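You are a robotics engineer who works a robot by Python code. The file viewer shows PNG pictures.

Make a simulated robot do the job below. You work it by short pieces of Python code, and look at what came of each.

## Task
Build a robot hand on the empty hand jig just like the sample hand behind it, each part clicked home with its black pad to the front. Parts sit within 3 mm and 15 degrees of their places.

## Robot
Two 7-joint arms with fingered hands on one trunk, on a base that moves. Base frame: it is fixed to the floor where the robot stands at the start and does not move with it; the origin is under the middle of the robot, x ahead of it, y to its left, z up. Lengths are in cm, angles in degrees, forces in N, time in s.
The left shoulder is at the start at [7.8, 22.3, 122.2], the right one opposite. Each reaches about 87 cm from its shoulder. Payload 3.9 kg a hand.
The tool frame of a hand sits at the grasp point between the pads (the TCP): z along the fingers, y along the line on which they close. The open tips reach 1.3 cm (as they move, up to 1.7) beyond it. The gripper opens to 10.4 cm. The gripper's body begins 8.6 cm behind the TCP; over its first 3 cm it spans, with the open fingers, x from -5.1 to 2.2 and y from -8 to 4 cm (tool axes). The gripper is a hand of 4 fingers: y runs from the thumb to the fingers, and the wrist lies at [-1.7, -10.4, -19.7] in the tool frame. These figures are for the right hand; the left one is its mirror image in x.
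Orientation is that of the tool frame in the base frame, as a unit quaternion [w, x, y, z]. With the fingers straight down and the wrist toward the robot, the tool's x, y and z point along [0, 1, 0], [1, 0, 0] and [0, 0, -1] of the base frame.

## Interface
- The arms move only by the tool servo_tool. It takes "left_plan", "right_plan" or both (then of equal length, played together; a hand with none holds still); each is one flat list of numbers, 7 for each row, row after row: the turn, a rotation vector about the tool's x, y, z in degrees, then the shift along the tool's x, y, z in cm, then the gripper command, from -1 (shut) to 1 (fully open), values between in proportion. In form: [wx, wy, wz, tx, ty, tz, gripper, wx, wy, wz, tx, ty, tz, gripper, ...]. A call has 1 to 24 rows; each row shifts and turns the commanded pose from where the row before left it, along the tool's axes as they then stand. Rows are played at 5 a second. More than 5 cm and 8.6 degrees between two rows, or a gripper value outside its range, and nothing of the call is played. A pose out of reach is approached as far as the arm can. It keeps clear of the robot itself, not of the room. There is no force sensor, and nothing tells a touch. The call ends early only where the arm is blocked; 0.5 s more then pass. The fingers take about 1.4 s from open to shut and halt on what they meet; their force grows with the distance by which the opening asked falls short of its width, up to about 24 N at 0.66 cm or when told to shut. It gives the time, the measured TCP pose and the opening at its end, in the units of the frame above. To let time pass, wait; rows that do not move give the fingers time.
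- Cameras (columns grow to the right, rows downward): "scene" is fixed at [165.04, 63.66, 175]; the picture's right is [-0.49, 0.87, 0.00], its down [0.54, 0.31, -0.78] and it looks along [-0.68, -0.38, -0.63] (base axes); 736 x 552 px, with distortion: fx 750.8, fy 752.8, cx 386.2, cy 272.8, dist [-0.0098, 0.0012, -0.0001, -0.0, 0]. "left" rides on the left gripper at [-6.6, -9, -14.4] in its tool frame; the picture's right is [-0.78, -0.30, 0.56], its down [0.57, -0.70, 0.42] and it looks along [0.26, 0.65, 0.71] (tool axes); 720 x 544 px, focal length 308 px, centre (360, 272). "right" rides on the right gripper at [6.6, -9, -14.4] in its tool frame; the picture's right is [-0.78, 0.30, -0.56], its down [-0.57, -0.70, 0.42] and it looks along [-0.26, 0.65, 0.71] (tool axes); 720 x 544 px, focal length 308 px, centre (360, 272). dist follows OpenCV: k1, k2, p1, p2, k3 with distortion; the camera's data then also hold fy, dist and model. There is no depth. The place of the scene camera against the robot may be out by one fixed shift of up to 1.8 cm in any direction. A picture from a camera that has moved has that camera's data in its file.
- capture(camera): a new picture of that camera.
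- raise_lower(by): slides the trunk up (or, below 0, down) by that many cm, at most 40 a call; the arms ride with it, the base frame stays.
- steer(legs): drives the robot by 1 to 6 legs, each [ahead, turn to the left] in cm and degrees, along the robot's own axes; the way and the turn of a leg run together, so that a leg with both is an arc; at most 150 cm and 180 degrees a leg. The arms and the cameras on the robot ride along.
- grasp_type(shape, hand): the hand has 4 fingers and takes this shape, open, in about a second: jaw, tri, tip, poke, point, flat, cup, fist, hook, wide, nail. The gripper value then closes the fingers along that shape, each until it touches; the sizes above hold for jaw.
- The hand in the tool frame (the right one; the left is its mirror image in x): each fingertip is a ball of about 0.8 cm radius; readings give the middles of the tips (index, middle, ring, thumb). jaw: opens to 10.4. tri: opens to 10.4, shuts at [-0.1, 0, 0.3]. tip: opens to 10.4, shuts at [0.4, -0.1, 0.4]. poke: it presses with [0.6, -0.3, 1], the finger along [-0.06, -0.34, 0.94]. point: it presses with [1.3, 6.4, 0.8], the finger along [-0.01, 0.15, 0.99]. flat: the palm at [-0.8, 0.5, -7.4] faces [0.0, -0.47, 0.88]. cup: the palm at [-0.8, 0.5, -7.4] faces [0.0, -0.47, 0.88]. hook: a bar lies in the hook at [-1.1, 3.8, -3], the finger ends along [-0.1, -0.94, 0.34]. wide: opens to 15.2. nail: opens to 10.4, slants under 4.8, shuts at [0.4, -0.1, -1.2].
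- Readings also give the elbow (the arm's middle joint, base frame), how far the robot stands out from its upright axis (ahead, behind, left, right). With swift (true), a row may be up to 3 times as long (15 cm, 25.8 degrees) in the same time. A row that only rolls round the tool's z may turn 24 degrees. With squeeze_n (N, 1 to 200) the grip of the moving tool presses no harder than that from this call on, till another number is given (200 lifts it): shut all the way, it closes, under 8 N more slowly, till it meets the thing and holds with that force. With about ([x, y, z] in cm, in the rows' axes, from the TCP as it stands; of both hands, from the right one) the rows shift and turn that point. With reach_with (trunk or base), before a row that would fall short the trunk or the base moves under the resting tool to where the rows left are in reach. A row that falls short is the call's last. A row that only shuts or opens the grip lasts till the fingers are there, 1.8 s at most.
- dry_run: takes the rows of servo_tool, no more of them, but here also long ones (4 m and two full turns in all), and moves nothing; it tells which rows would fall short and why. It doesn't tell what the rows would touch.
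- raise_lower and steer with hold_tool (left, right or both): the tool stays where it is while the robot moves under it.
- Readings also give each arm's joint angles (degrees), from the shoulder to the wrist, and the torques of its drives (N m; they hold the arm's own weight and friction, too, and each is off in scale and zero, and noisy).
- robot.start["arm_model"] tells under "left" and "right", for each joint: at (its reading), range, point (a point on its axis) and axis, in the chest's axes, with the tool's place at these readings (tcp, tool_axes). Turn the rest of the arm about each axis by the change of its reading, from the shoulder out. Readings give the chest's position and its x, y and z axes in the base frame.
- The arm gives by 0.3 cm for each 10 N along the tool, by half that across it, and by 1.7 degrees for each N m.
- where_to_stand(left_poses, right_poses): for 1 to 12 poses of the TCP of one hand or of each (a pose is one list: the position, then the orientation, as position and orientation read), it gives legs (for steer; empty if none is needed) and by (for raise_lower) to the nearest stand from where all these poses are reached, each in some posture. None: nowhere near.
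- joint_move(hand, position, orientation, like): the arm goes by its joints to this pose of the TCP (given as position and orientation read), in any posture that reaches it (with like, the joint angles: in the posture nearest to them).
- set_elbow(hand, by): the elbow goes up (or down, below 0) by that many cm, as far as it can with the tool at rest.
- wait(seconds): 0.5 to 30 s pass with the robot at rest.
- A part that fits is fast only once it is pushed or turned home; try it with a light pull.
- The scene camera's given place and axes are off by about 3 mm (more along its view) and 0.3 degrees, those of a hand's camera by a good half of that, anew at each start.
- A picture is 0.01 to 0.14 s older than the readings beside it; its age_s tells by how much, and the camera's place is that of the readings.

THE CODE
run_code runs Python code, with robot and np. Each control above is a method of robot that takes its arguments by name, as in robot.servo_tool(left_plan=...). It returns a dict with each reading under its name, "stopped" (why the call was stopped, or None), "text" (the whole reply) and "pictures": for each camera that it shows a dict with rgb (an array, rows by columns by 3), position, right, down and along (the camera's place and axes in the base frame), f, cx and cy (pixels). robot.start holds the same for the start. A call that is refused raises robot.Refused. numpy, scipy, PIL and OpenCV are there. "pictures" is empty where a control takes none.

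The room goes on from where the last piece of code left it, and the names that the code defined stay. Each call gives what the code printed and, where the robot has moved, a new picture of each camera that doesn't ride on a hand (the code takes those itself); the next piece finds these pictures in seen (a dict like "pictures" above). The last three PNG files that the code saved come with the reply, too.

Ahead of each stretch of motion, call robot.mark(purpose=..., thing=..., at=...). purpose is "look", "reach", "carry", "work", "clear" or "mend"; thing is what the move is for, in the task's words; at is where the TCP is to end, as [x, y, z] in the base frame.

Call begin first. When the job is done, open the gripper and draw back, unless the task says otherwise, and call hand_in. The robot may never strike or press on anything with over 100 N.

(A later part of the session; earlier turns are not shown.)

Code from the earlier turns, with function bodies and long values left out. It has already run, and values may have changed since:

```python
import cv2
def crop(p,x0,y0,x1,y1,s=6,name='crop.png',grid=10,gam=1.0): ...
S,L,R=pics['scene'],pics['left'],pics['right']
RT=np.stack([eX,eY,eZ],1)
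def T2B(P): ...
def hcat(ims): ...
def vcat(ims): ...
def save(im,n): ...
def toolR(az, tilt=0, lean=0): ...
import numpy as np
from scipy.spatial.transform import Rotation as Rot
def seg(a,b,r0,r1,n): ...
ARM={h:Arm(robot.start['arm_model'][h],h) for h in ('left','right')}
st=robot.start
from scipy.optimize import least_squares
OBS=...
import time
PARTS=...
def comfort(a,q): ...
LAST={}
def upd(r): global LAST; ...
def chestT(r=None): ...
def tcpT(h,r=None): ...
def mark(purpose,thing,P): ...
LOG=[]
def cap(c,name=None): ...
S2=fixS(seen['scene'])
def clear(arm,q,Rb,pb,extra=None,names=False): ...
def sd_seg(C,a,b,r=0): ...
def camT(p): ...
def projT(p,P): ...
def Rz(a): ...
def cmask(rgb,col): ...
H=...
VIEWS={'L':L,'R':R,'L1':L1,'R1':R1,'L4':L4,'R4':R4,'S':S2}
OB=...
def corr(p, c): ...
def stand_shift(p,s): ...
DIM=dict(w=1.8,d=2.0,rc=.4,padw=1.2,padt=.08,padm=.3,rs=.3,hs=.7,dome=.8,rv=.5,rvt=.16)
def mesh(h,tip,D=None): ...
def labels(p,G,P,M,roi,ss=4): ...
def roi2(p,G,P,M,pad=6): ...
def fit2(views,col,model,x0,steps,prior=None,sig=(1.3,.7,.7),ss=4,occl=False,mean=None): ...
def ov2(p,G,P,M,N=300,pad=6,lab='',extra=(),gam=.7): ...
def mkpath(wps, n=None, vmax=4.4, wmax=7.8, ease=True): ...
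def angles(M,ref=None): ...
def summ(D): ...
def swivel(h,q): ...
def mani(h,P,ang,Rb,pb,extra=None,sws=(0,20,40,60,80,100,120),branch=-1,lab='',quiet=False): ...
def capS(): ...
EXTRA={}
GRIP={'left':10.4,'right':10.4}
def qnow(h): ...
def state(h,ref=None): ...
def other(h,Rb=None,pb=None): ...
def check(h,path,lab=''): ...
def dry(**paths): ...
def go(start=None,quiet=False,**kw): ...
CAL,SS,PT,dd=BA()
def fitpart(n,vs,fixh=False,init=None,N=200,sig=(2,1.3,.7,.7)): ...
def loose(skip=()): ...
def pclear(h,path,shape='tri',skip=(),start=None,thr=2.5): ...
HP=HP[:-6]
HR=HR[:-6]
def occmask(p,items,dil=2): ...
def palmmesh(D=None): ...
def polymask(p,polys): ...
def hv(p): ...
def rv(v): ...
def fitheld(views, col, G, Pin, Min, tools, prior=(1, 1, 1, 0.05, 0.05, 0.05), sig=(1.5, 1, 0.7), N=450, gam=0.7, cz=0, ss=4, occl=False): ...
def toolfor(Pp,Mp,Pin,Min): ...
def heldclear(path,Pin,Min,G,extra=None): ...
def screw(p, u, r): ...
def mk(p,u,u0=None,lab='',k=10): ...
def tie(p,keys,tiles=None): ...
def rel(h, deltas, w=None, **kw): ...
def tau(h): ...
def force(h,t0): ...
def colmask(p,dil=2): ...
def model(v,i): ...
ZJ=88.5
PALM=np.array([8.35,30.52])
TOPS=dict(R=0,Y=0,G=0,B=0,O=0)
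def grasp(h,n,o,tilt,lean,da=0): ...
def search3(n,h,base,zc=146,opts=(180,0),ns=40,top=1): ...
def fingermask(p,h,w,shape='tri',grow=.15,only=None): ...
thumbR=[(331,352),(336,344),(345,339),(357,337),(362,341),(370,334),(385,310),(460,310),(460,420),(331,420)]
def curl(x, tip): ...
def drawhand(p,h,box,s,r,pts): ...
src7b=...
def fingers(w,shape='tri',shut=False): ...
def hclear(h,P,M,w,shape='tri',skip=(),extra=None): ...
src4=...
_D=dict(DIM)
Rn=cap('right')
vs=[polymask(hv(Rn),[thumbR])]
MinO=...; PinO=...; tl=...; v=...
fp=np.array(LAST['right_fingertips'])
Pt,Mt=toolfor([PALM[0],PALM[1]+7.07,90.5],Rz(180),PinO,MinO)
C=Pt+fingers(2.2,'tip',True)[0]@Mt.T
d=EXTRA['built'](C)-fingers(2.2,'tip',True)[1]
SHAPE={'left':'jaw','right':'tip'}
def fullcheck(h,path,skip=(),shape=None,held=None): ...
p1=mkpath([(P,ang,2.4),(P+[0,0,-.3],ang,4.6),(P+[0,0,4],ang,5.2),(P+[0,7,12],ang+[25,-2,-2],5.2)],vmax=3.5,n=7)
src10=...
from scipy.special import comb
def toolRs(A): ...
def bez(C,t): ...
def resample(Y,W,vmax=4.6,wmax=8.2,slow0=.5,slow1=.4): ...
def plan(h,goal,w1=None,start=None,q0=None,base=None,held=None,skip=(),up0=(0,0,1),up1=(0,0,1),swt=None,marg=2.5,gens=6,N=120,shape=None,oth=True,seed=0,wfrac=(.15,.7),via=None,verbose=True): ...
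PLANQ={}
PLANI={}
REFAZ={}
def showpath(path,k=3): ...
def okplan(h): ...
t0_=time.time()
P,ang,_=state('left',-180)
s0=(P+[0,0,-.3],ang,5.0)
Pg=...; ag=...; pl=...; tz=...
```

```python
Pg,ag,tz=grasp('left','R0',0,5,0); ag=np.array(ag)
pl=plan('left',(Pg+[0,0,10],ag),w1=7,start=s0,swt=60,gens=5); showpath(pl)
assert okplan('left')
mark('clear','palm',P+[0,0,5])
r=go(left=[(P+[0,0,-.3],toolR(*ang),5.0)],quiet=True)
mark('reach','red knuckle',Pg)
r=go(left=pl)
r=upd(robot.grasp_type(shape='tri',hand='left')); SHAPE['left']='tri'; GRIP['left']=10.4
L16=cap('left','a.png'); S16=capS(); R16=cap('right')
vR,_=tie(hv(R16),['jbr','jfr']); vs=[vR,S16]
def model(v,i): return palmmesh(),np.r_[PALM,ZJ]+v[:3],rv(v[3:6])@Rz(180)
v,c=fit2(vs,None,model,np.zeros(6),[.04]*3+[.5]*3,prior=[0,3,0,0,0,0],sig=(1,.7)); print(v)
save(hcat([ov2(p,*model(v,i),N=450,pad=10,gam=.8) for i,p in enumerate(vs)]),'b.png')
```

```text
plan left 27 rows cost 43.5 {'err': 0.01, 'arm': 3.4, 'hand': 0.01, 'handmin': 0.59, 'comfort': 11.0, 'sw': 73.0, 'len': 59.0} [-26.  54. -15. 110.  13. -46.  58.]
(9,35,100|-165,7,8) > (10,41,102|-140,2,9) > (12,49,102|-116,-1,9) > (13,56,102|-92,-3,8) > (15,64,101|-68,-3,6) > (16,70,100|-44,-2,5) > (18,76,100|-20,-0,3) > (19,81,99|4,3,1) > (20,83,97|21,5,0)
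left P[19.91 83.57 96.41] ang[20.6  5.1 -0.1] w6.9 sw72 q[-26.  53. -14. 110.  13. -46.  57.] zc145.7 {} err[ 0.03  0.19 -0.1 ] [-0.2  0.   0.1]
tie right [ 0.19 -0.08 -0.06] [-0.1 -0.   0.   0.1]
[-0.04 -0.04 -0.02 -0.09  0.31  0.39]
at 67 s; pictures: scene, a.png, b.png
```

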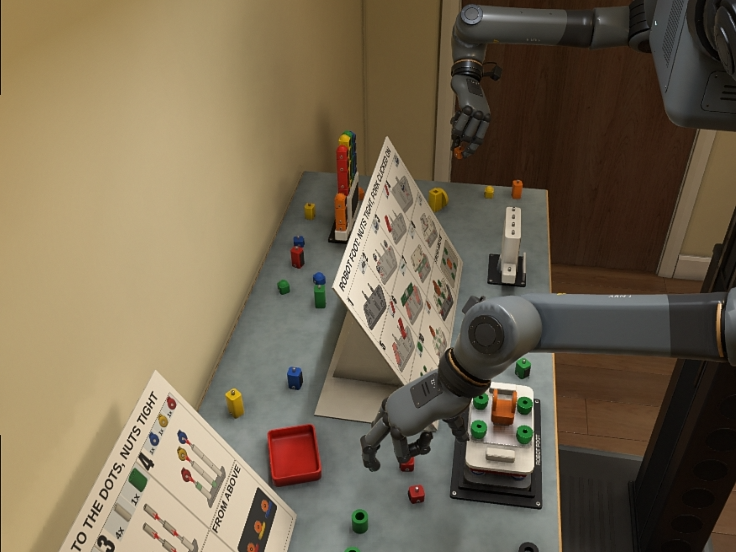

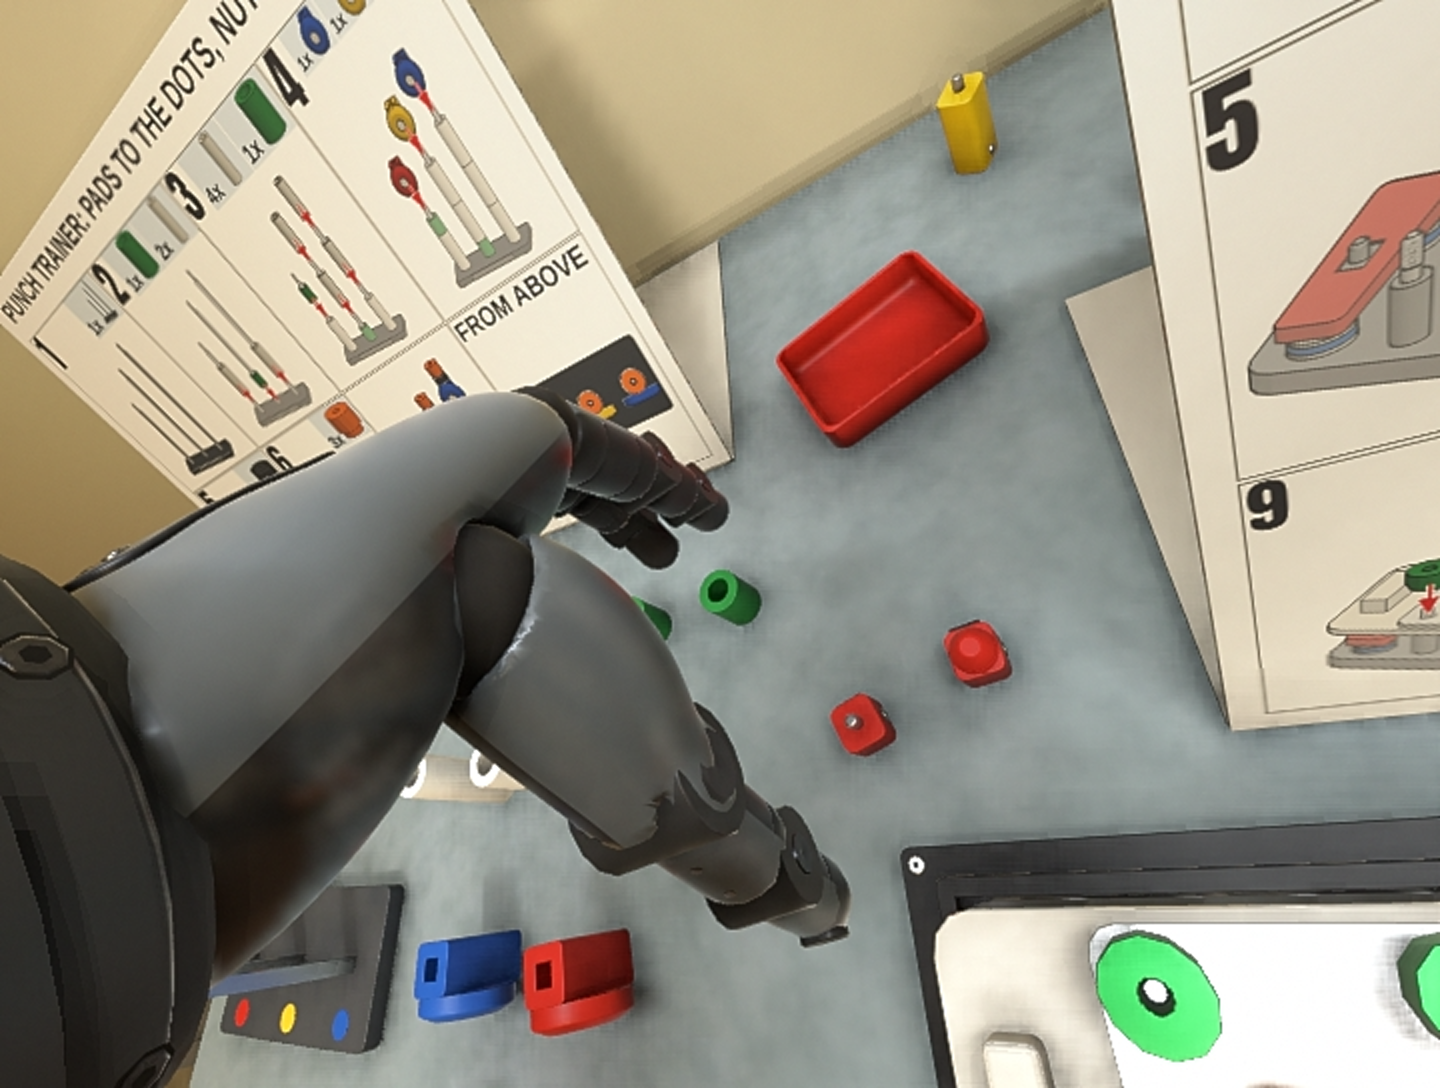

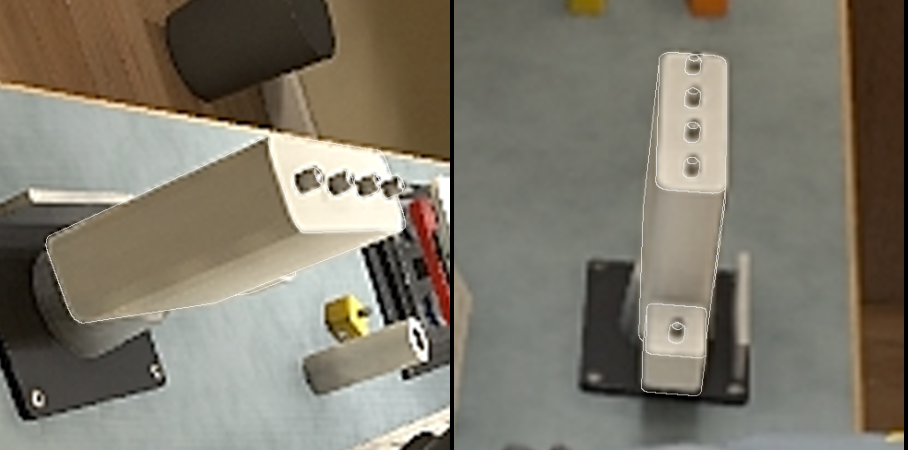

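```python
PALM=np.array([8.33,30.49]); DY=dict(R=3.75,Y=1.25,G=-1.25,B=-3.75,O=7.07); Z0=dict(R=96.47,Y=96.47,G=96.47,B=96.47,O=90.5)
def seat(n): k=n[0]; return np.array([PALM[0],PALM[1]+DY[k],Z0[k]+TOPS[k]])
def heldsph(n,Pin,Min):
    zs=np.linspace(.9,max(H[n]-.7,.9),3); return Pin+np.c_[0*zs,0*zs,zs]@Min.T,np.full(3,1.0)
v,tl=fitpart('R0',[hv(L16)],fixh=True); PARTS['R0']=(*v[:3],0); v,tl2=fitpart('R3',[hv(L16)],fixh=True)
Mp=rv([-5,0,0])@Rz(180); Pt,Mt=toolfor(seat('O0'),Mp,PinO,MinO); print(angles(Mt),{k:round(x,2) for k,x in hclear('right',Pt,Mt,2.2,'tip').items() if x<3})
pr=plan('right',(Pt+[0,.25,2.0],angles(Mt)),held=heldsph('O0',PinO,MinO),up1=(0,.4,1),swt=40,gens=6); showpath(pr)
Pg,ag,tz=grasp('left','R0',0,5,0)
pl=mkpath([state('left'),(Pg+[0,0,7],ag,4.5),(Pg+[0,0,3],ag,3.6)],n=len(pr)); fullcheck('left',pl)
```

```text
R0 [19.76 83.29 20.67  1.6 ] dev 0.0 16.6
R3 [21.72 78.26  7.56  1.7 ] dev 0.0 32.4
[-14.33 -14.74 -33.64] {'built': 0.04}
plan right 18 rows cost 160.7 {'err': 0.05, 'arm': -7.6, 'hand': 0.0, 'handmin': 0.97, 'comfort': 0.0, 'sw': -65.0, 'len': 40.0} [ -46.  -19.  -39.   79. -114.  -58.   73.]
(15,18,103|98,-10,-26) > (9,29,104|74,-11,-30) > (7,36,103|50,-12,-32) > (7,39,101|26,-13,-33) > (8,39,97|3,-14,-33) > (8,38,94|-14,-15,-34)
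 left 18 rows; ik err 0.0 comfort 34.0 end q [-21.  45. -20.  97.   6. -39.  57.] sw 67.0 {'foot': 2.0}
   hand {'foot': 2.27, 'loose': 2.12}
at 67 s; pictures: none, as the robot has not moved
```

```python
def jpath(h,q1,q0=None,held=None,w=None,n=30,skip=(),base=None,show=True):
    a=ARM[h]; Rb,pb=base or chestT(); q0=qnow(h) if q0 is None else q0; qs=q0+np.linspace(0,1,n)[:,None]*(q1-q0)
    D=clear(a,qs,Rb,pb,{**EXTRA,**other(h,Rb,pb)},names=True); t,Rr,_,_=a.fk(qs); t=t@Rb.T+pb; Rr=Rb@Rr
    w=GRIP[h] if w is None else w; fp,fr=fingers(max(w,2),SHAPE[h],w<2.25); fp=fp*[a.m,1,1]
    if held is not None: fp=np.vstack([fp,held[0]]); fr=np.r_[fr,held[1]]
    C=t[:,None]+fp@np.swapaxes(Rr,-1,-2); Dh={k:(f(C)-fr).min(-1) for k,f in {**OBS,'loose':loose(skip),**EXTRA}.items()}
    if show: print('jpath',h,'dq',(q1-q0).round(0),'off',sd_seg(t,t[0],t[-1]+1e-6).max().round(1),'sink',(min(t[0,2],t[-1,2])-t[:,2].min()).round(1),'arm',summ(D),'hand',summ(Dh))
    return t,D,Dh
Rb,pb=chestT(); at=angles(Mt)
for br in (-1,1): qq=mani('right',Pt,at,Rb,pb,EXTRA,sws=(-20,0,20,40,60,80),branch=br,lab=f'O0 {br}'); print({k:v.round(0) for k,v in qq.items()})
Ph=Pt+[0,1.5,9]; qq=mani('right',Ph,at,Rb,pb,EXTRA,sws=(0,20,40,60),lab='hover')
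for k,q in qq.items(): t,_,_=jpath('right',q,held=heldsph('O0',PinO,MinO)); print(k,t[::4].round(0).tolist())
```

```text
O0 -1 r [-14.33 -14.74 -33.64]  -20:3.2bu/26 0:3.2bu/16 20:3.2bu/6 80:3.2bu/2
{-20: array([-16.,   3., -65.,  76., -71., -87.,  74.]), 0: array([ -3.,   9., -79.,  78., -53., -99.,  80.]), 20: array([  12.,   12.,  -94.,   81.,  -33., -109.,   90.]), 80: array([  57.,   -0., -131.,   93.,   33., -113.,  133.])}
O0 1 r [-14.33 -14.74 -33.64]  -20:3.2bu/27 0:3.2bu/17 20:3.2bu/6 40:3.2bu/1 80:3.2bu/2
{-20: array([ -17.,    5.,  -59.,   98.,  110.,   88., -126.]), 0: array([  -6.,   10.,  -66.,   97.,  121.,   98., -121.]), 20: array([  11.,   13.,  -78.,   95.,  138.,  109., -112.]), 40: array([  21.,   13.,  -86.,   93.,  151.,  114., -103.]), 80: array([  53.,    1., -112.,   83., -161.,  113.,  -71.])}
hover r [-14.33 -14.74 -33.64]  0:7.7bu/7
jpath right dq [   2.  -31.  -78.   -3. -147.  -18.  191.] off 15.8 sink 10.9 arm {'table': 3.6, 'card': 5.5, 'built': -2.0} hand {'table': 1.8, 'loose': 5.1, 'built': -2.3}
0 [[20.0, 11.0, 100.0], [14.0, 12.0, 93.0], [9.0, 12.0, 90.0], [6.0, 14.0, 89.0], [6.0, 17.0, 89.0], [6.0, 22.0, 91.0], [8.0, 29.0, 94.0], [8.0, 37.0, 99.0]]
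at 67 s; pictures: none, as the robot has not moved
```

```python
for seed,via in [(1,([8,-5,-5],[0,-8,-4])),(2,([-10,-5,-5],[-10,5,-4]))]:
    pr=plan('right',(Pt+[0,.25,2.0],at),held=heldsph('O0',PinO,MinO),up1=(0,.4,1),swt=-8,gens=8,seed=seed,via=via); showpath(pr,2)
    qs=check('right',pr); print(swivel('right',qs).round(0))
    if seed==1: pr1=pr
```

```text
plan right 17 rows cost 150.4 {'err': 0.01, 'arm': -7.8, 'hand': -0.07, 'handmin': 0.97, 'comfort': 0.0, 'sw': -65.0, 'len': 39.0} [ -47.  -20.  -39.   79. -115.  -57.   73.]
(20,11,101|111,-9,-25) > (18,16,101|96,-8,-26) > (14,21,102|80,-8,-27) > (9,26,103|63,-8,-28) > (6,30,103|46,-10,-30) > (6,34,102|29,-11,-31) > (6,37,100|12,-13,-32) > (8,38,97|-5,-14,-33) > (8,38,94|-14,-15,-34)
 right 17 rows; ik err 0.01 comfort 0.0 end q [ -46.  -19.  -39.   79. -114.  -58.   73.] sw -65.0 {'built': 4.1, 'self': -7.7}
[ 51.  49.  47.  43.  38.  28.  11. -16. -41. -56. -65. -66. -65. -65. -65. -65. -65.]
plan right 18 rows cost 139.8 {'err': 0.01, 'arm': -7.0, 'hand': 0.0, 'handmin': 0.97, 'comfort': 0.0, 'sw': -62.0, 'len': 43.0} [ -45.  -18.  -40.   79. -112.  -59.   72.]
(18,12,102|105,-7,-26) > (14,15,102|92,-4,-28) > (9,19,103|78,-1,-29) > (4,25,102|63,-1,-31) > (1,31,101|46,-4,-32) > (2,35,99|28,-8,-32) > (5,37,97|11,-12,-33) > (7,38,95|-5,-14,-33) > (8,38,94|-14,-15,-34)
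 right 18 rows; ik err 0.01 comfort 0.0 end q [ -44.  -18.  -40.   79. -111.  -59.   72.] sw -62.0 {'built': 4.1, 'self': -6.9}
[ 51.  51.  50.  49.  45.  38.  24.  -5. -34. -59. -68. -67. -65. -64. -62. -62. -62. -62.]
at 67 s; pictures: none, as the robot has not moved
```

```python
dry(right=pr1); dry(right=pr)
Ph=Pt+[0,1.2,5.5]; qq=mani('right',Ph,at,Rb,pb,EXTRA,sws=(-20,-10,0),lab='hover'); qh=qq[-10]
for Pm,am in [([8,27,106],(70,-8,-28)),([10,33,106],(60,-8,-28)),([12,36,106],(70,-10,-30)),([6,36,106],(50,-5,-25))]:
    p1=mkpath([state('right'),(np.array(Pm,float),am,0)]); qs=check('right',p1); t,_,_=jpath('right',qh,q0=qs[-1],held=heldsph('O0',PinO,MinO)); print(t[::5].round(0).tolist())
```

```text
dry right every row is in reach | right fingertips at the last pose, as now bent (base frame): [[62.3, 28.4, 93.5], [63.4, 31.8, 99.1], [62.1, 32.0, 100.7], [60.7, 31.3, 93.5]]
dry right right hand would fall short: row 11 (row 11: the arm would meet the robot's body; short by 1.5 cm and 5.0 degrees; another posture of the arm reaches the last pose; with reach_with the robot looks for a place from which the rows are in reach) | right fingertips at the last pose, as now bent (base frame): [[62.3, 28.4, 93.5], [63.4, 31.8, 99.1], [62.1, 32.0, 100.7], [60.7, 31.3, 93.5]]
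hover r [-14.33 -14.74 -33.64]  -20:3.1se/23 -10:5.5bu/15 0:5.5bu/9
 right 8 rows; ik err 1.71 comfort 0.0 end q [ -56.  -23.  -16.  144.   30.  -78. -111.] sw -24.0 {'self': -9.1}
jpath right dq [ 47.  30. -58. -57. -91. -22. 181.] off 5.2 sink 0.8 arm {'built': 5.5, 'self': -9.1} hand {'built': 2.4}
[[9.0, 27.0, 105.0], [7.0, 34.0, 102.0], [4.0, 38.0, 99.0], [3.0, 39.0, 98.0], [4.0, 40.0, 97.0], [6.0, 39.0, 97.0]]
 right 9 rows; ik err 0.0 comfort 2.0 end q [-53.   3. -39. 141.   4. -47. -71.] sw -24.0 {'self': 1.0}
jpath right dq [ 45.   4. -35. -54. -66. -52. 141.] off 5.5 sink 1.9 arm {'built': 5.5, 'self': 0.3} hand {'loose': 5.5, 'built': 2.4}
[[10.0, 33.0, 106.0], [7.0, 38.0, 102.0], [5.0, 40.0, 98.0], [3.0, 41.0, 96.0], [4.0, 40.0, 96.0], [6.0, 39.0, 96.0]]
 right 8 rows; ik err 0.0 comfort 5.0 end q [-43.   8. -38. 139.  13. -51. -74.] sw -13.0 {'self': 2.7}
jpath right dq [ 35.  -1. -37. -52. -75. -49. 144.] off 4.5 sink 2.5 arm {'built': 4.9, 'self': 2.7} hand {'loose': 5.1, 'built': 2.3}
[[12.0, 36.0, 106.0], [9.0, 39.0, 101.0], [6.0, 40.0, 97.0], [5.0, 40.0, 96.0], [5.0, 39.0, 95.0], [6.0, 39.0, 96.0]]
 right 10 rows; ik err 0.0 comfort 0.0 end q [-66.  -1. -52. 137. -22. -37. -55.] sw -54.0 {'self': -4.7}
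jpath right dq [ 57.   8. -23. -50. -40. -63. 124.] off 9.3 sink 1.2 arm {'built': 5.5, 'self': -5.1} hand {'built': 2.4}
[[6.0, 36.0, 106.0], [4.0, 41.0, 103.0], [2.0, 44.0, 100.0], [1.0, 45.0, 98.0], [2.0, 43.0, 96.0], [5.0, 41.0, 96.0]]
at 69 s; pictures: scene
```

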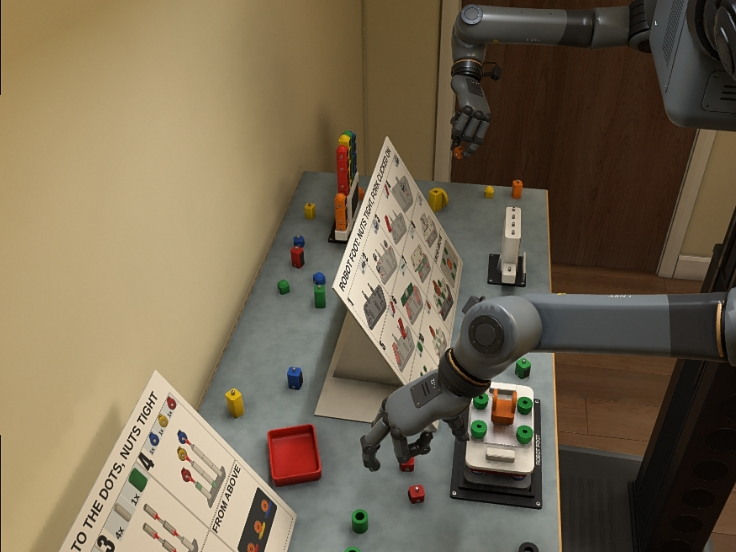

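```python
Rn=cap('right'); vs=[polymask(hv(Rn),[thumbR])]
(a_,b_),v,tl=fitheld(vs,'O',mesh(1.6,False),PinO,MinO,[p['tool'] for p in vs],cz=1.,prior=(1,1,1,.01,.01,.01),sig=(1.3,.8,.7),gam=.55,ss=6); print('creep',v)
assert np.abs(v[3:]).max()<8
pl=mkpath([state('left'),(Pg+[0,0,7],ag,4.5),(Pg+[0,0,3],ag,3.6)],n=len(pr1))
mark('carry','orange knuckle',Pt)
r=go(right=pr1,left=pl); print(r['right_fingertips'])
R17=cap('right','a.png'); L17=cap('left'); S17=capS()
v,tl=fitpart('R0',[hv(L17)],fixh=True,N=400)
save(hcat([tl[0],crop(S17,470,180,580,330,4,'b.png')]),'b.png')
```

```text
creep [-0.   -0.01 -0.01 -1.72  0.06 -0.9 ]
left P[19.85 83.12 89.45] ang[20.6  5.  -0.2] w3.72 sw67 q[-21.  45. -20.  96.   6. -39.  56.] zc145.9 {'foot': 2.0} err[-0.02 -0.11 -0.06] [-0.2 -0.1 -0.1]
right P[ 8.41 37.78 94.2 ] ang[-14.5 -14.9 -33.5] w1.63 sw-36 q[-28.  -4. -55.  79. -86. -78.  70.] zc145.9 {'built': 4.2, 'self': -0.9} err[0.23 0.17 0.26] [ 0.1 -0.2 -0. ]
[[0.77, 1.23, 0.31], [-1.06, -0.2, -5.67], [-2.95, -0.43, -6.44], [-0.35, -1.44, 0.17]]
R0 [19.71 83.38 19.82  1.6 ] dev 0.0 64.5
at 76 s; pictures: scene, a.png, b.png
```

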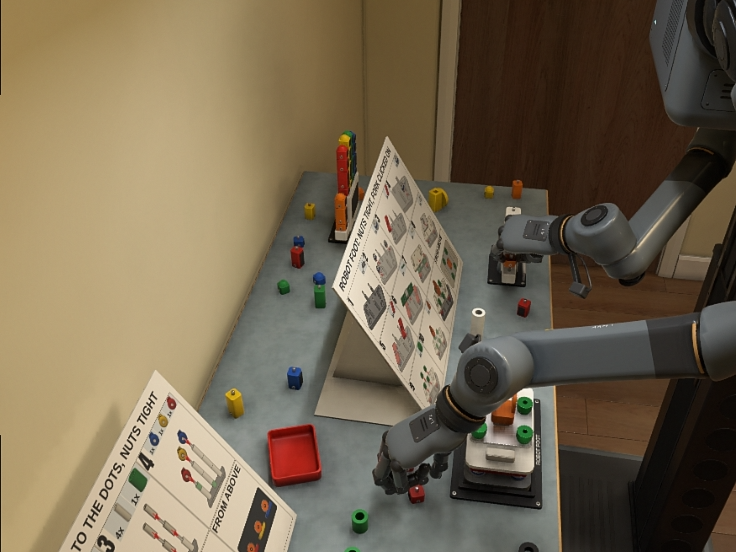

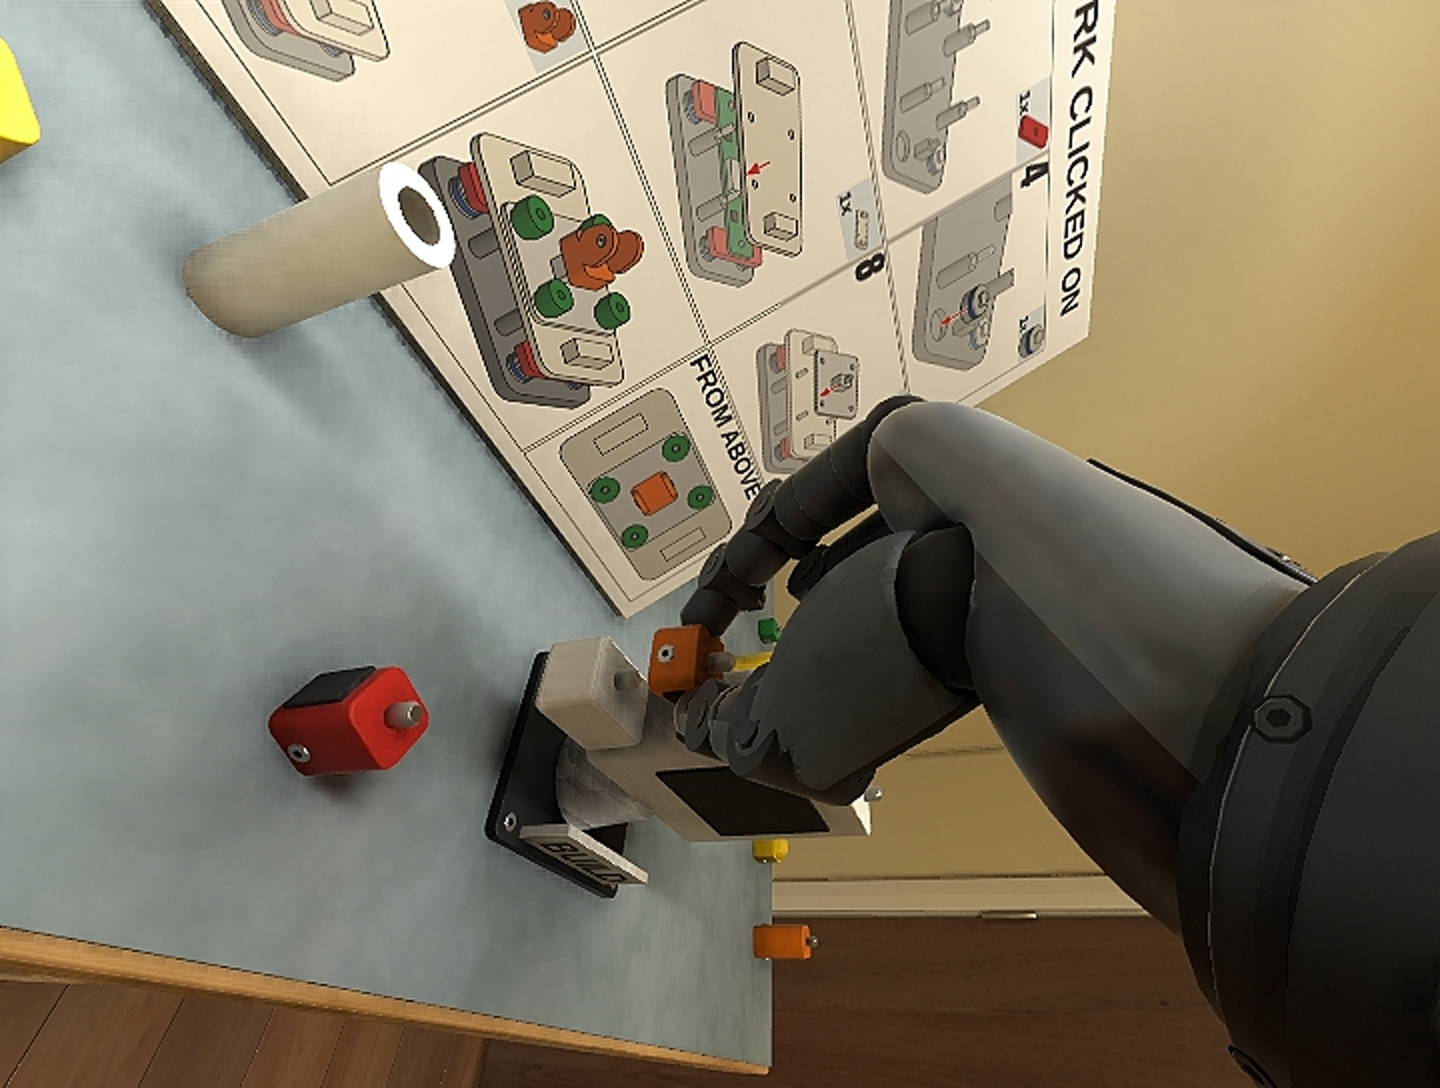

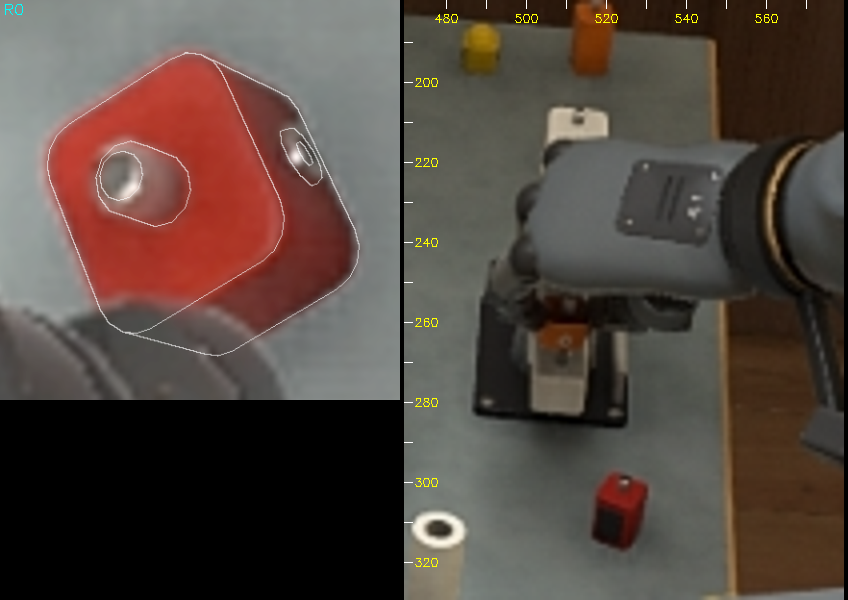

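```python
def shiftview(p,d):
    q=dict(p); q['position']=p['position']+RT@d
    if 'tool' in p: q['tool']=(p['tool'][0]+d,p['tool'][1])
    return q
def tiepalm(p,N=450,prior=(3,3,4)):
    def model(v,i): return palmmesh(),np.r_[PALM,ZJ]+v,Rz(180)
    v,c=fit2([p],None,model,np.zeros(3),[.04]*3,prior=prior,sig=(1.3,.8,.7),ss=3); print('palm seen at',v.round(2))
    return -v,ov2(p,*model(v,0),N=N,gam=.7)
thumbR2=[(336,360),(339,350),(350,343),(360,339),(366,341),(385,310),(460,310),(460,400),(420,405),(345,378)]
p=hv(R17); P,M=p['tool']
pm=polymask(occmask(p,[(mesh(1.6,False),P+M@PinO,M@MinO)]),[thumbR2,[(370,315),(400,315),(400,340),(370,345)]])
d,t1=tiepalm(pm); p=shiftview(p,d); P,M=p['tool']
sm=polymask(S17,[[(480,200),(560,200),(560,262),(516,262),(516,253),(502,253),(502,272),(480,272)]])
(PinO,MinO),v,tl=fitheld([polymask(p,[thumbR2]),sm],'O',mesh(1.6,False),PinO,MinO,[(P,M)]*2,cz=1.,prior=(1,1,1,.01,.01,.01),sig=(1.3,.8,.7,.6),gam=.55,ss=6); print(v)
fp=np.array(LAST['right_fingertips']); print('tips in part frame',(fp[[0,3]]-PinO)@MinO)
print('part',P+M@PinO,Rot.from_matrix(M@MinO@Rz(180)).as_euler('xyz',degrees=True),'seat',seat('O0'))
save(hcat([t1]+tl),'a.png')
```

```text
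palm seen at [ 0.19 -0.31  0.14]
[-0.05  0.1   0.45 -8.07  3.34 -4.68]
tips in part frame [[-1.17 -0.14  1.26]
 [ 1.71 -0.01  1.63]]
part [ 8.51 37.93 92.31] [-4.23 -4.37  8.91] seat [ 8.33 37.56 90.5 ]
at 76 s; pictures: a.png
```

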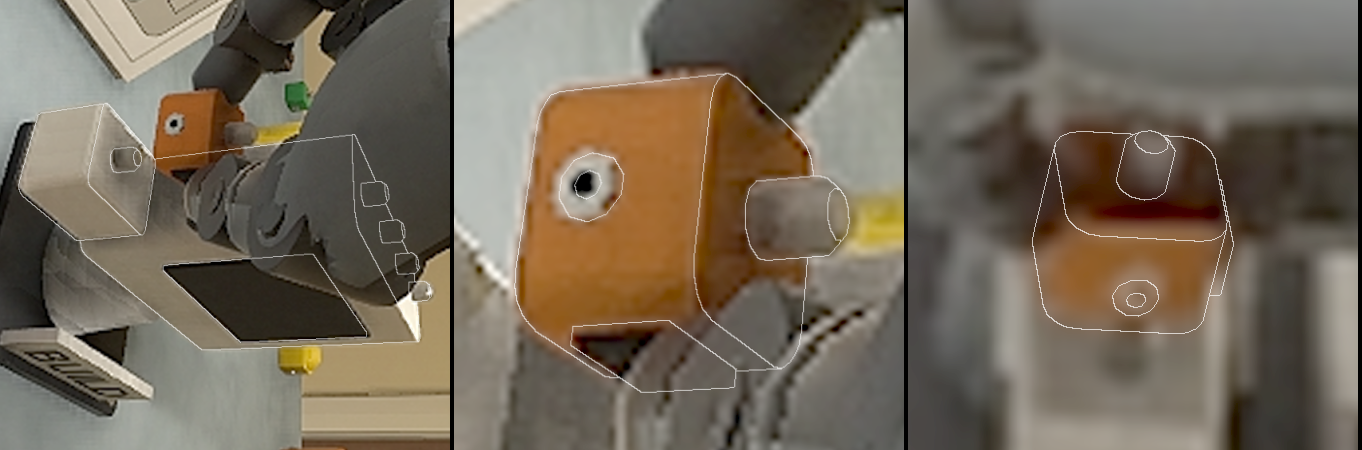

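```python
p=hv(R17); P,M=p['tool']; print(P,tcpT('right')[0])
u0=projT(p,PT['jfl']); u=screw(p,u0,5); print('screw',u-u0)
v,tl=fitpart('R2',[p],fixh=True,N=330); v2,tl2=fitpart('O1',[p],fixh=True,N=330); print(PARTS['R2'],PARTS['O1'])
a=ov2(p,palmmesh(),np.r_[PALM,ZJ],Rz(180),N=900,gam=.6)
save(hcat([a,vcat([tl[0],tl2[0],mk(p,u,u0)])]),'a.png')
```

```text
[ 8.32 37.71 94.18] [ 8.41 37.78 94.2 ]
screw [ 1.1 -1. ]
R2 [ 5.39 42.22 66.73  2.61] dev 0.0 173.3
O1 [  6.97   3.25 -65.98   3.6 ] dev 0.0 75.7
(np.float64(5.235663846454208), np.float64(42.37069617384183), np.float64(66.43671998698336), 87) (np.float64(6.9117131674429615), np.float64(3.797075761127101), np.float64(-77.55696021430194), 88)
at 76 s; pictures: a.png
```

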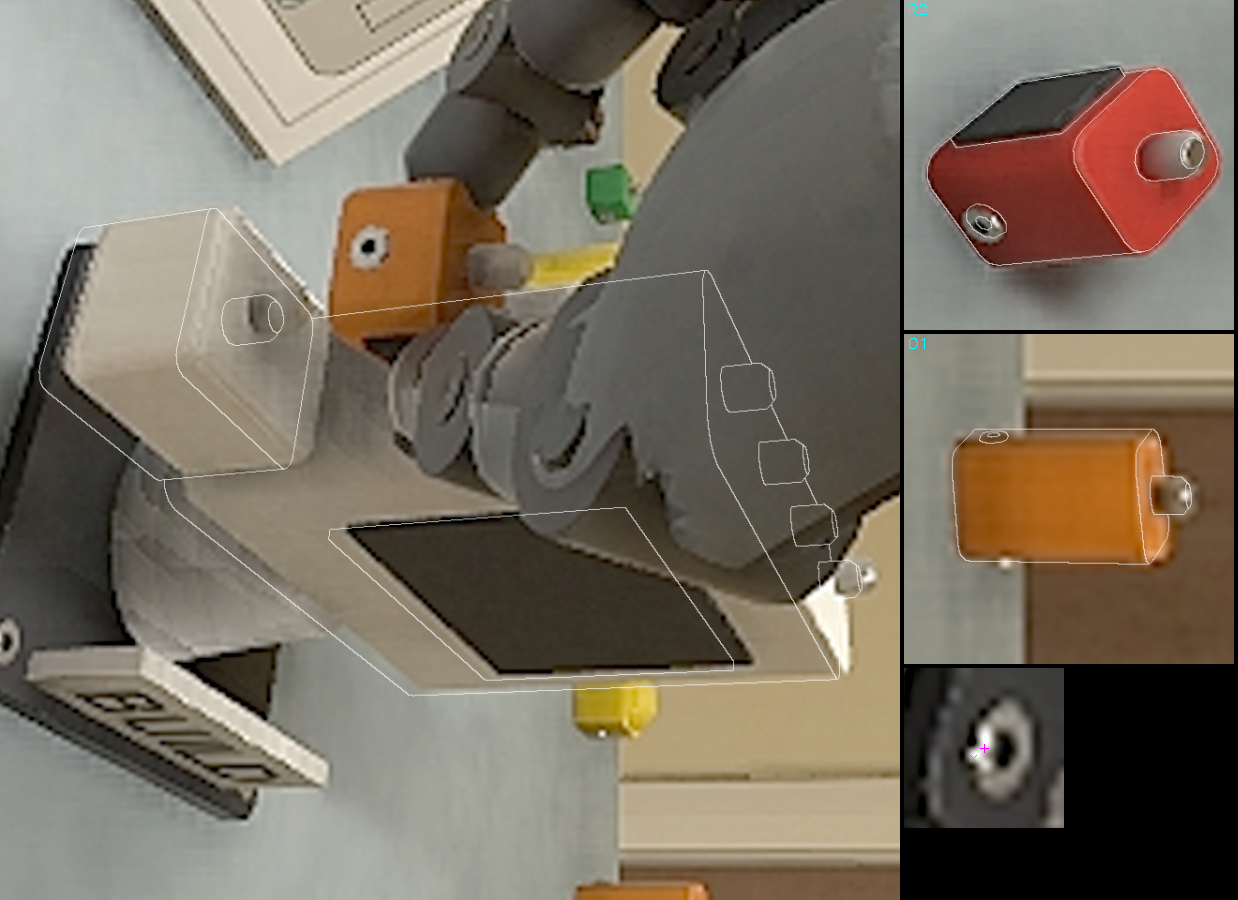

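```python
def hv0(p):
    global CAL
    c=CAL; CAL={k:np.zeros(6) for k in c}
    try: return hv(p)
    finally: CAL=c
for p in (L,R): p['read']=st
def standof(p):
    t=p['read']['t']; return 0 if t<5 else -1 if t<20 else 1 if t<31 else 2 if t<47.5 else 3
allv=[L,R]; seen_t=set()
for p in LOG:
    if p['cam']!='scene' and (p['cam'],p['read']['t']) not in seen_t and standof(p)>=0: seen_t.add((p['cam'],p['read']['t'])); allv.append(p)
print(len(allv))
def partobs(p,n,P,yaw):
    G=mesh(H[n],n[1]=='3'); c=P+[0,0,H[n]/2]; d=T2B(c)-p['position']; z=d@p['along']
    if z<8 or p['f']*2/z<15: return None
    u=projT(p,c)
    if not(25<u[0]<695 and 25<u[1]<519): return None
    r=roi2(p,G,P,Rz(yaw),3); lab=labels(p,G,P,Rz(yaw),r,1); m=cmask(p['rgb'][r[1]:r[3],r[0]:r[2]],n[0])>.2; b=((lab>0)&(lab<14))|(lab>17)
    if (m&b).sum()<.72*b.sum() or (m&~cv2.dilate((lab>0).astype(np.uint8),np.ones((5,5))).astype(bool)).sum()>.06*b.sum(): return None
    e1=np.cross(d@RT,[0,0,1.]); e1/=np.linalg.norm(e1); e2=np.cross(d@RT,e1); e2/=np.linalg.norm(e2)
    model=lambda v,i:(G,P+v[0]*e1+v[1]*e2,Rz(yaw)); v,cost=fit2([p],n[0],model,[0,0],[.04,.04],sig=(1.3,.7),ss=4)
    return projT(p,c+v[0]*e1+v[1]*e2)
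t0_=time.time(); OB2=[]
for i,p in enumerate(allv):
    q=hv(p)
    for n in PARTS:
        if n in('P','O0'): continue
        u=partobs(q,n,np.r_[PARTS[n][:2],85],PARTS[n][2])
        if u is not None: OB2.append((i,n,u))
print(len(OB2),time.time()-t0_)
```

```text
36
70 4.652258634567261
at 76 s; pictures: none, as the robot has not moved
```

```python
from scipy.sparse import lil_matrix
def BA2(allv,OB2,verbose=True):
    V0=[hv0(p) for p in allv]; sts=[standof(p) for p in allv]; ns=max(sts)
    obs=[(i,n,np.array(u)) for i,n,u in OB2]
    for k,o in OB.items():
        for vn,u in o.items():
            if vn=='S': obs.append((-1,k,np.array(u)))
            else:
                i=[j for j,p in enumerate(allv) if p is VIEWS[vn] or (p['cam']==VIEWS[vn]['cam'] and np.allclose(p['position'],VIEWS[vn]['position']))]
                if i: obs.append((i[0],k,np.array(u)))
    names=sorted({o[1] for o in obs}); P0=np.array([PT[n] if n in PT else np.r_[PARTS[n][:2],85+H[n]/2] for n in names]); ni={n:j for j,n in enumerate(names)}
    isp=np.array([n not in PT for n in names]); hh=np.array([H[n]/2 if n not in PT else 0 for n in names]); nv=len(allv)
    by={}
    for i,n,u in obs: by.setdefault(i,[]).append((ni[n],u))
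    by={i:(np.array([a for a,b in v]),np.array([b for a,b in v])) for i,v in by.items()}
    def un(x):
        c=dict(zip(('left','right','scene'),x[:18].reshape(3,6))); i=19; s=np.vstack([np.zeros(4),x[i:i+4*ns].reshape(ns,4)]); i+=4*ns
        return c,x[18],s,x[i:i+6*nv].reshape(-1,6),x[i+6*nv:].reshape(-1,3)
    def f(x):
        c,zt,s,d,P=un(x); out=[]
        for i,(idx,U) in by.items():
            v=corr(S2,c['scene']) if i<0 else stand_shift(corr(V0[i],c[allv[i]['cam']]+d[i]),s[sts[i]])
            out.append(((projT(v,P[idx])-U)/.3).ravel())
        out+=[c['left']/.2,c['right']/.2,c['scene']/[1,1,1,.3,.3,.3],(s[1:]/[.2,.2,.03,.2]).ravel(),(d/[.06,.06,.06,.05,.05,.05]).ravel(),(P[isp,2]-hh[isp]-zt)/.05]
        return np.concatenate(out)
    x0=np.r_[CAL['left'],CAL['right'],CAL['scene'],85,np.zeros(4*ns+6*nv),P0.ravel()]
    sol=least_squares(f,x0,loss='soft_l1',max_nfev=12); c,zt,s,d,P=un(sol.x); n=2*len(obs)
    cov=np.linalg.inv(sol.jac.T@sol.jac); print('median px',np.median(np.abs(sol.fun[:n]))*.3,'table z',round(zt,3),'sd',np.sqrt(np.diag(cov))[:19].round(2))
    return c,zt,s,d,dict(zip(names,P))
t0_=time.time(); c_,zt,s_,d_,P_=BA2(allv,OB2); print(c_,s_); print(d_.std(0),time.time()-t0_)
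print({k:v.round(2).tolist() for k,v in P_.items()})
```

```text
median px 0.08561777965027773 table z 85.002 sd [0.1  0.09 0.13 0.09 0.09 0.08 0.1  0.07 0.12 0.07 0.07 0.07 0.51 0.52 0.33 0.22 0.21 0.18 0.13]
{'left': array([0.08, 0.1 , 0.33, 0.09, 0.02, 0.  ]), 'right': array([-0.06,  0.  , -0.33, -0.02,  0.06, -0.12]), 'scene': array([ 0.52, -0.25,  0.62, -0.04, -0.18,  0.07])} [[ 0.    0.    0.    0.  ]
 [ 0.05  0.02  0.01  0.06]
 [ 0.07 -0.02  0.01  0.01]
 [ 0.05  0.02 -0.    0.03]]
[0.02 0.02 0.01 0.01 0.01 0.01] 9.411128044128418
{'B1': [41.61, 65.22, 86.66], 'B2': [28.32, 17.92, 86.1], 'B3': [43.43, 39.06, 85.76], 'G0': [32.27, 4.48, 85.85], 'G1': [41.8, 45.35, 87.0], 'G2': [5.35, 57.4, 86.37], 'G3': [49.49, 42.42, 85.87], 'O1': [6.88, 3.79, 86.81], 'O3': [40.93, 9.38, 86.0], 'R0': [19.77, 83.38, 85.83], 'R1': [48.64, 34.47, 86.9], 'R2': [5.28, 42.34, 86.35], 'R3': [21.73, 78.37, 85.84], 'Y0': [10.9, 54.79, 85.8], 'Y1': [49.38, 72.25, 87.12], 'Y2': [49.88, 18.08, 86.44], 'Y3': [12.83, 4.39, 85.89], 'jbl': [11.36, 34.4, 85.44], 'jbr': [11.37, 26.57, 85.48], 'jfl': [5.36, 34.39, 85.51], 'jfr': [5.35, 26.57, 85.51], 'jstud': [8.32, 30.47, 89.58], 'jtop': [8.33, 30.48, 88.3], 'pB': [48.21, 62.21, 93.43], 'pG': [48.24, 59.71, 93.38], 'pO': [48.27, 51.43, 87.54], 'pR': [48.26, 54.72, 93.35], 'pY': [48.24, 57.22, 93.37], 'sbl': [43.83, 25.88, 85.59], 'sbr': [43.83, 18.0, 85.66], 'sfl': [37.89, 25.88, 85.51], 'sfr': [37.83, 18.08, 85.52]}
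at 76 s; pictures: none, as the robot has not moved
```

```python
CAL=c_; ZT=zt
for i,p in enumerate(allv):
    ns_=[n for j,n,u in OB2 if j==i]
    if p['cam']=='right': print(i,p['read']['t'],ns_,d_[i,:3].round(2),[ (projT(hv(p),P_[n])-u).round(1).tolist() for j,n,u in OB2 if j==i][:4])
p=hv(R17)
for n in ('R2','Y3','O1','G0'):
    G=mesh(H[n],n[1]=='3'); P0_=np.r_[P_[n][:2],85]
    def model(v,i): return G,P0_+v,Rz(PARTS[n][2])
    v,c=fit2([p],n[0],model,np.zeros(3),[.04]*3,prior=[1.5]*3,sig=(1.3,.7)); print(n,v)
```

```text
1 0.0 ['Y2', 'B2', 'O3'] [-0.03 -0.01 -0.01] [[-0.4, -0.1], [-0.4, 0.0], [-0.5, -0.2]]
3 3.5 ['G0'] [ 0.02 -0.01  0.02] [[0.7, -0.2]]
5 21.5 [] [-0.   -0.02  0.01] []
7 29.3 ['G0', 'O1', 'B2', 'Y3', 'O3'] [-0.01 -0.    0.02] [[1.4, 0.3], [0.4, 1.1], [0.4, 0.4], [0.2, 0.6]]
9 31.5 ['G0', 'Y2', 'B2', 'O3'] [-0.    0.   -0.02] [[-0.3, 0.7], [0.1, 0.8], [-0.0, 0.4], [-0.1, 0.6]]
11 33.2 ['G0', 'B2', 'O3'] [ 0.   -0.01 -0.01] [[-0.4, 0.7], [-0.0, 0.3], [0.2, 0.7]]
14 36.3 ['G0', 'B2', 'O3'] [-0.   -0.02 -0.01] [[-0.3, 0.6], [0.2, 0.2], [0.1, 0.5]]
16 41.2 [] [-0.  0.  0.] []
17 42.6 [] [-0. -0. -0.] []
18 44.1 [] [-0.  0.  0.] []
19 45.9 ['Y2', 'B2', 'O3'] [-0.01  0.03 -0.02] [[0.1, 1.1], [-0.4, 0.9], [0.0, 1.7]]
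21 47.7 ['B2', 'Y3'] [-0.01  0.02 -0.01] [[0.2, 0.7], [0.6, 1.4]]
23 52.8 ['B2', 'Y3'] [ 0.03 -0.02  0.01] [[0.8, 0.2], [1.9, 0.5]]
25 54.1 ['B2', 'Y3'] [ 0.03 -0.02  0.01] [[0.8, 0.1], [1.9, 0.5]]
27 55.3 ['B2', 'Y3'] [ 0.03 -0.01  0.02] [[0.9, 0.2], [2.0, 0.6]]
29 56.2 ['B2', 'Y3'] [-0.01  0.05  0.  ] [[-0.2, 0.8], [0.8, 2.1]]
31 57.2 ['B2', 'Y3'] [ 0.01  0.04 -0.  ] [[0.4, 0.7], [1.1, 1.8]]
33 65.1 ['B2', 'Y3'] [0.02 0.02 0.01] [[0.7, 0.5], [1.8, 1.4]]
34 76.0 ['R2'] [-0.06  0.01 -0.04] [[-2.0, -0.5]]
R2 [-0.11  0.09  0.34]
Y3 [-0.16  0.13  0.14]
O1 [-0.16  0.49  0.31]
G0 [-0.06 -0.08  0.15]
at 76 s; pictures: none, as the robot has not moved
```

```python
for n in PARTS:
    if n in P_: PARTS[n]=(P_[n][0],P_[n][1],PARTS[n][2],PARTS[n][3])
def obs2(p,G,P,M,col,c):
    d=c-camT(p); e1=np.cross(d,[0,0,1.]); e1/=np.linalg.norm(e1); e2=np.cross(d,e1); e2/=np.linalg.norm(e2)
    model=lambda v,i:(G,P+v[0]*e1+v[1]*e2,M); v,cost=fit2([p],col,model,[0,0],[.04,.04],sig=(2,1.3,.7),ss=4)
    return c,projT(p,c+v[0]*e1+v[1]*e2)
def solve_tie(p,obs,prior=(.15,.15,.12)):
    s=least_squares(lambda d:np.r_[np.concatenate([projT(shiftview(p,d),c)-u for c,u in obs])/.4,d/np.array(prior)],np.zeros(3),loss='soft_l1')
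    print('tie',s.x.round(2),'res',(s.fun[:-3]*.4).round(1)); return s.x
p=hv(R17); obs=[]
for n in ('R2','Y3','O1'):
    P0_=np.r_[PARTS[n][:2],85]; obs.append(obs2(p,mesh(H[n],n[1]=='3'),P0_,Rz(PARTS[n][2]),n[0],P0_+[0,0,H[n]/2]))
obs.append((PT['jfl'],projT(p,PT['jfl'])+[2.8,-1.0]))
obs.append(obs2(pm,palmmesh(),np.r_[PALM,ZJ],Rz(180),None,np.r_[PALM+[0,4],ZJ+2]))
d=solve_tie(p,obs); p=shiftview(p,d); P,M=p['tool']
def fitheld2(views,n,Pin,Min,tools,ymid,N=450,cz=1.,zprior=None,sig=(1.3,.8,.7,.6),rp=.02):
    # as fitheld, with the part's middle kept between the pads (ymid = point, direction)
    G=mesh(H[n],n[1]=='3'); c=np.array([0,0,cz]); mid,dr=ymid; dr=dr/np.linalg.norm(dr); e1=np.cross(dr,[0,0,1.]); e1/=np.linalg.norm(e1); e2=np.cross(e1,dr); c0=Pin+Min@c; c0=c0+dr*((mid-c0)@dr)
    def inh(v): M=rv(v[3:6])@Min; return c0+v[0]*e1+v[1]*dr+v[2]*e2-M@c,M
    def model(v,i): p,m=inh(v); P,M=tools[i]; return G,P+M@p,M@m
    v,cost=fit2(views,n[0],model,np.zeros(6),[.04]*3+[1.]*3,prior=(1,15,zprior or 1,rp,rp,rp),sig=sig,ss=6)
    return inh(v),v,[ov2(p,*model(v,i),N=N,gam=.55) for i,p in enumerate(views)]
fps=np.array([p_['read']['right_fingertips'] for p_ in LOG if p_['cam']=='right' and p_['read']['t']>45]).mean(0); print(fps[[0,3]])
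mid=(fps[0]+fps[3])/2; dr=fps[0]-fps[3]; mid=mid+.07*dr/np.linalg.norm(dr)
(a_,b_),v,tl=fitheld2([polymask(p,[thumbR2])],'O0',PinO,MinO,[(P,M)],(mid,dr)); print(v,(fps[[0,3]]-a_)@b_,P+M@a_,Rot.from_matrix(M@b_@Rz(180)).as_euler('xyz',degrees=True))
tl.append(ov2(S17,mesh(1.6,False),P+M@a_,M@b_,N=450,gam=.55,extra=[(palmmesh(),np.r_[PALM,ZJ],Rz(180),(0,255,255))]))
save(hcat([ov2(p,palmmesh(),np.r_[PALM,ZJ],Rz(180),N=700,gam=.6)]+tl),'a.png')
```

```text
tie [ 0.03 -0.01 -0.23] res [ 0.2 -0.3  0.7 -1.1  0.2 -0.3 -0.2  1.3 -1.4  0.3]
[[ 0.79  1.4   0.37]
 [-0.09 -1.6   0.3 ]]
[ 0.09  0.01 -0.2   1.03 -0.79  0.4 ] [[-1.49  0.09  1.11]
 [ 1.64  0.02  1.22]] [ 8.52 37.78 92.32] [-4.64 -3.63  7.88]
at 76 s; pictures: a.png
```

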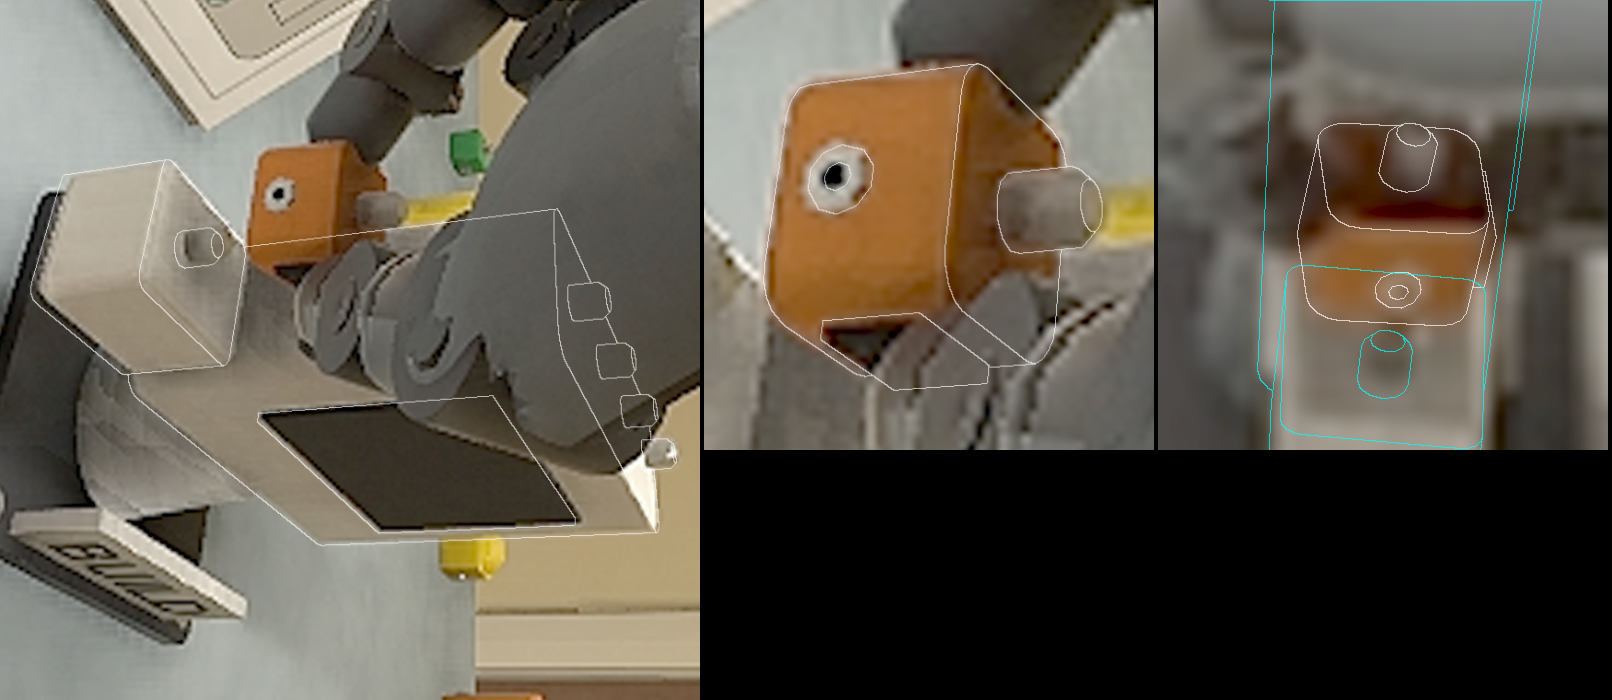

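```python
PinO,MinO=a_,b_; Z0['O']=90.55
Ptrue=P+[-.04,-.04,0]
Mp=rv([-4.5,0,0])@Rz(182); Pt,Mt=toolfor(seat('O0'),Mp,PinO,MinO); at=angles(Mt); print(Pt-Ptrue,at,{k:round(x,2) for k,x in hclear('right',Pt,Mt,2.2,'tip').items() if x<3})
path=[(Pt+[0,0,1.4],toolR(*(at+angles(M))/2),0)]+[(Pt+[0,0,z],Mt,0) for z in (1.1,.85,.6,.35,.1)]
t0=tau('right'); mark('carry','orange knuckle',Pt)
r=go(right=path,start={'right':(Ptrue,M)}); print('force',force('right',t0),r['right_fingertips'])
def look_seated(h,n,Pin,Min,masks,N=420,tieobs=None):
    p=hv(cap(h)); s=capS(); P,M=p['tool']; G=mesh(H[n],n[1]=='3')
    save(hcat([ov2(p,G,seat(n),Rz(180),N=600,pad=22,gam=.55),ov2(s,G,seat(n),Rz(180),N=600,pad=12,gam=.55)]),'a.png'); return p,s
p18,s18=look_seated('right','O0',PinO,MinO,None)
```

```text
[-0.05 -0.16 -1.76] [-17.89 -10.59 -34.76] {'built': 0.22}
right P[ 8.05 37.68 92.51] ang[-17.9 -10.4 -34.8] w1.77 sw-12 q[ -9.   2. -69.  76. -59. -97.  75.] zc146.0 {'built': 3.8} err[-0.22  0.18  0.21] [ 0.   0.2 -0.2]
force [ 4.81 -1.03 -4.73] [[0.82, 1.34, 0.27], [-1.06, -0.2, -5.67], [-2.95, -0.43, -6.44], [-0.23, -1.5, 0.17]]
at 78 s; pictures: scene, a.png
```

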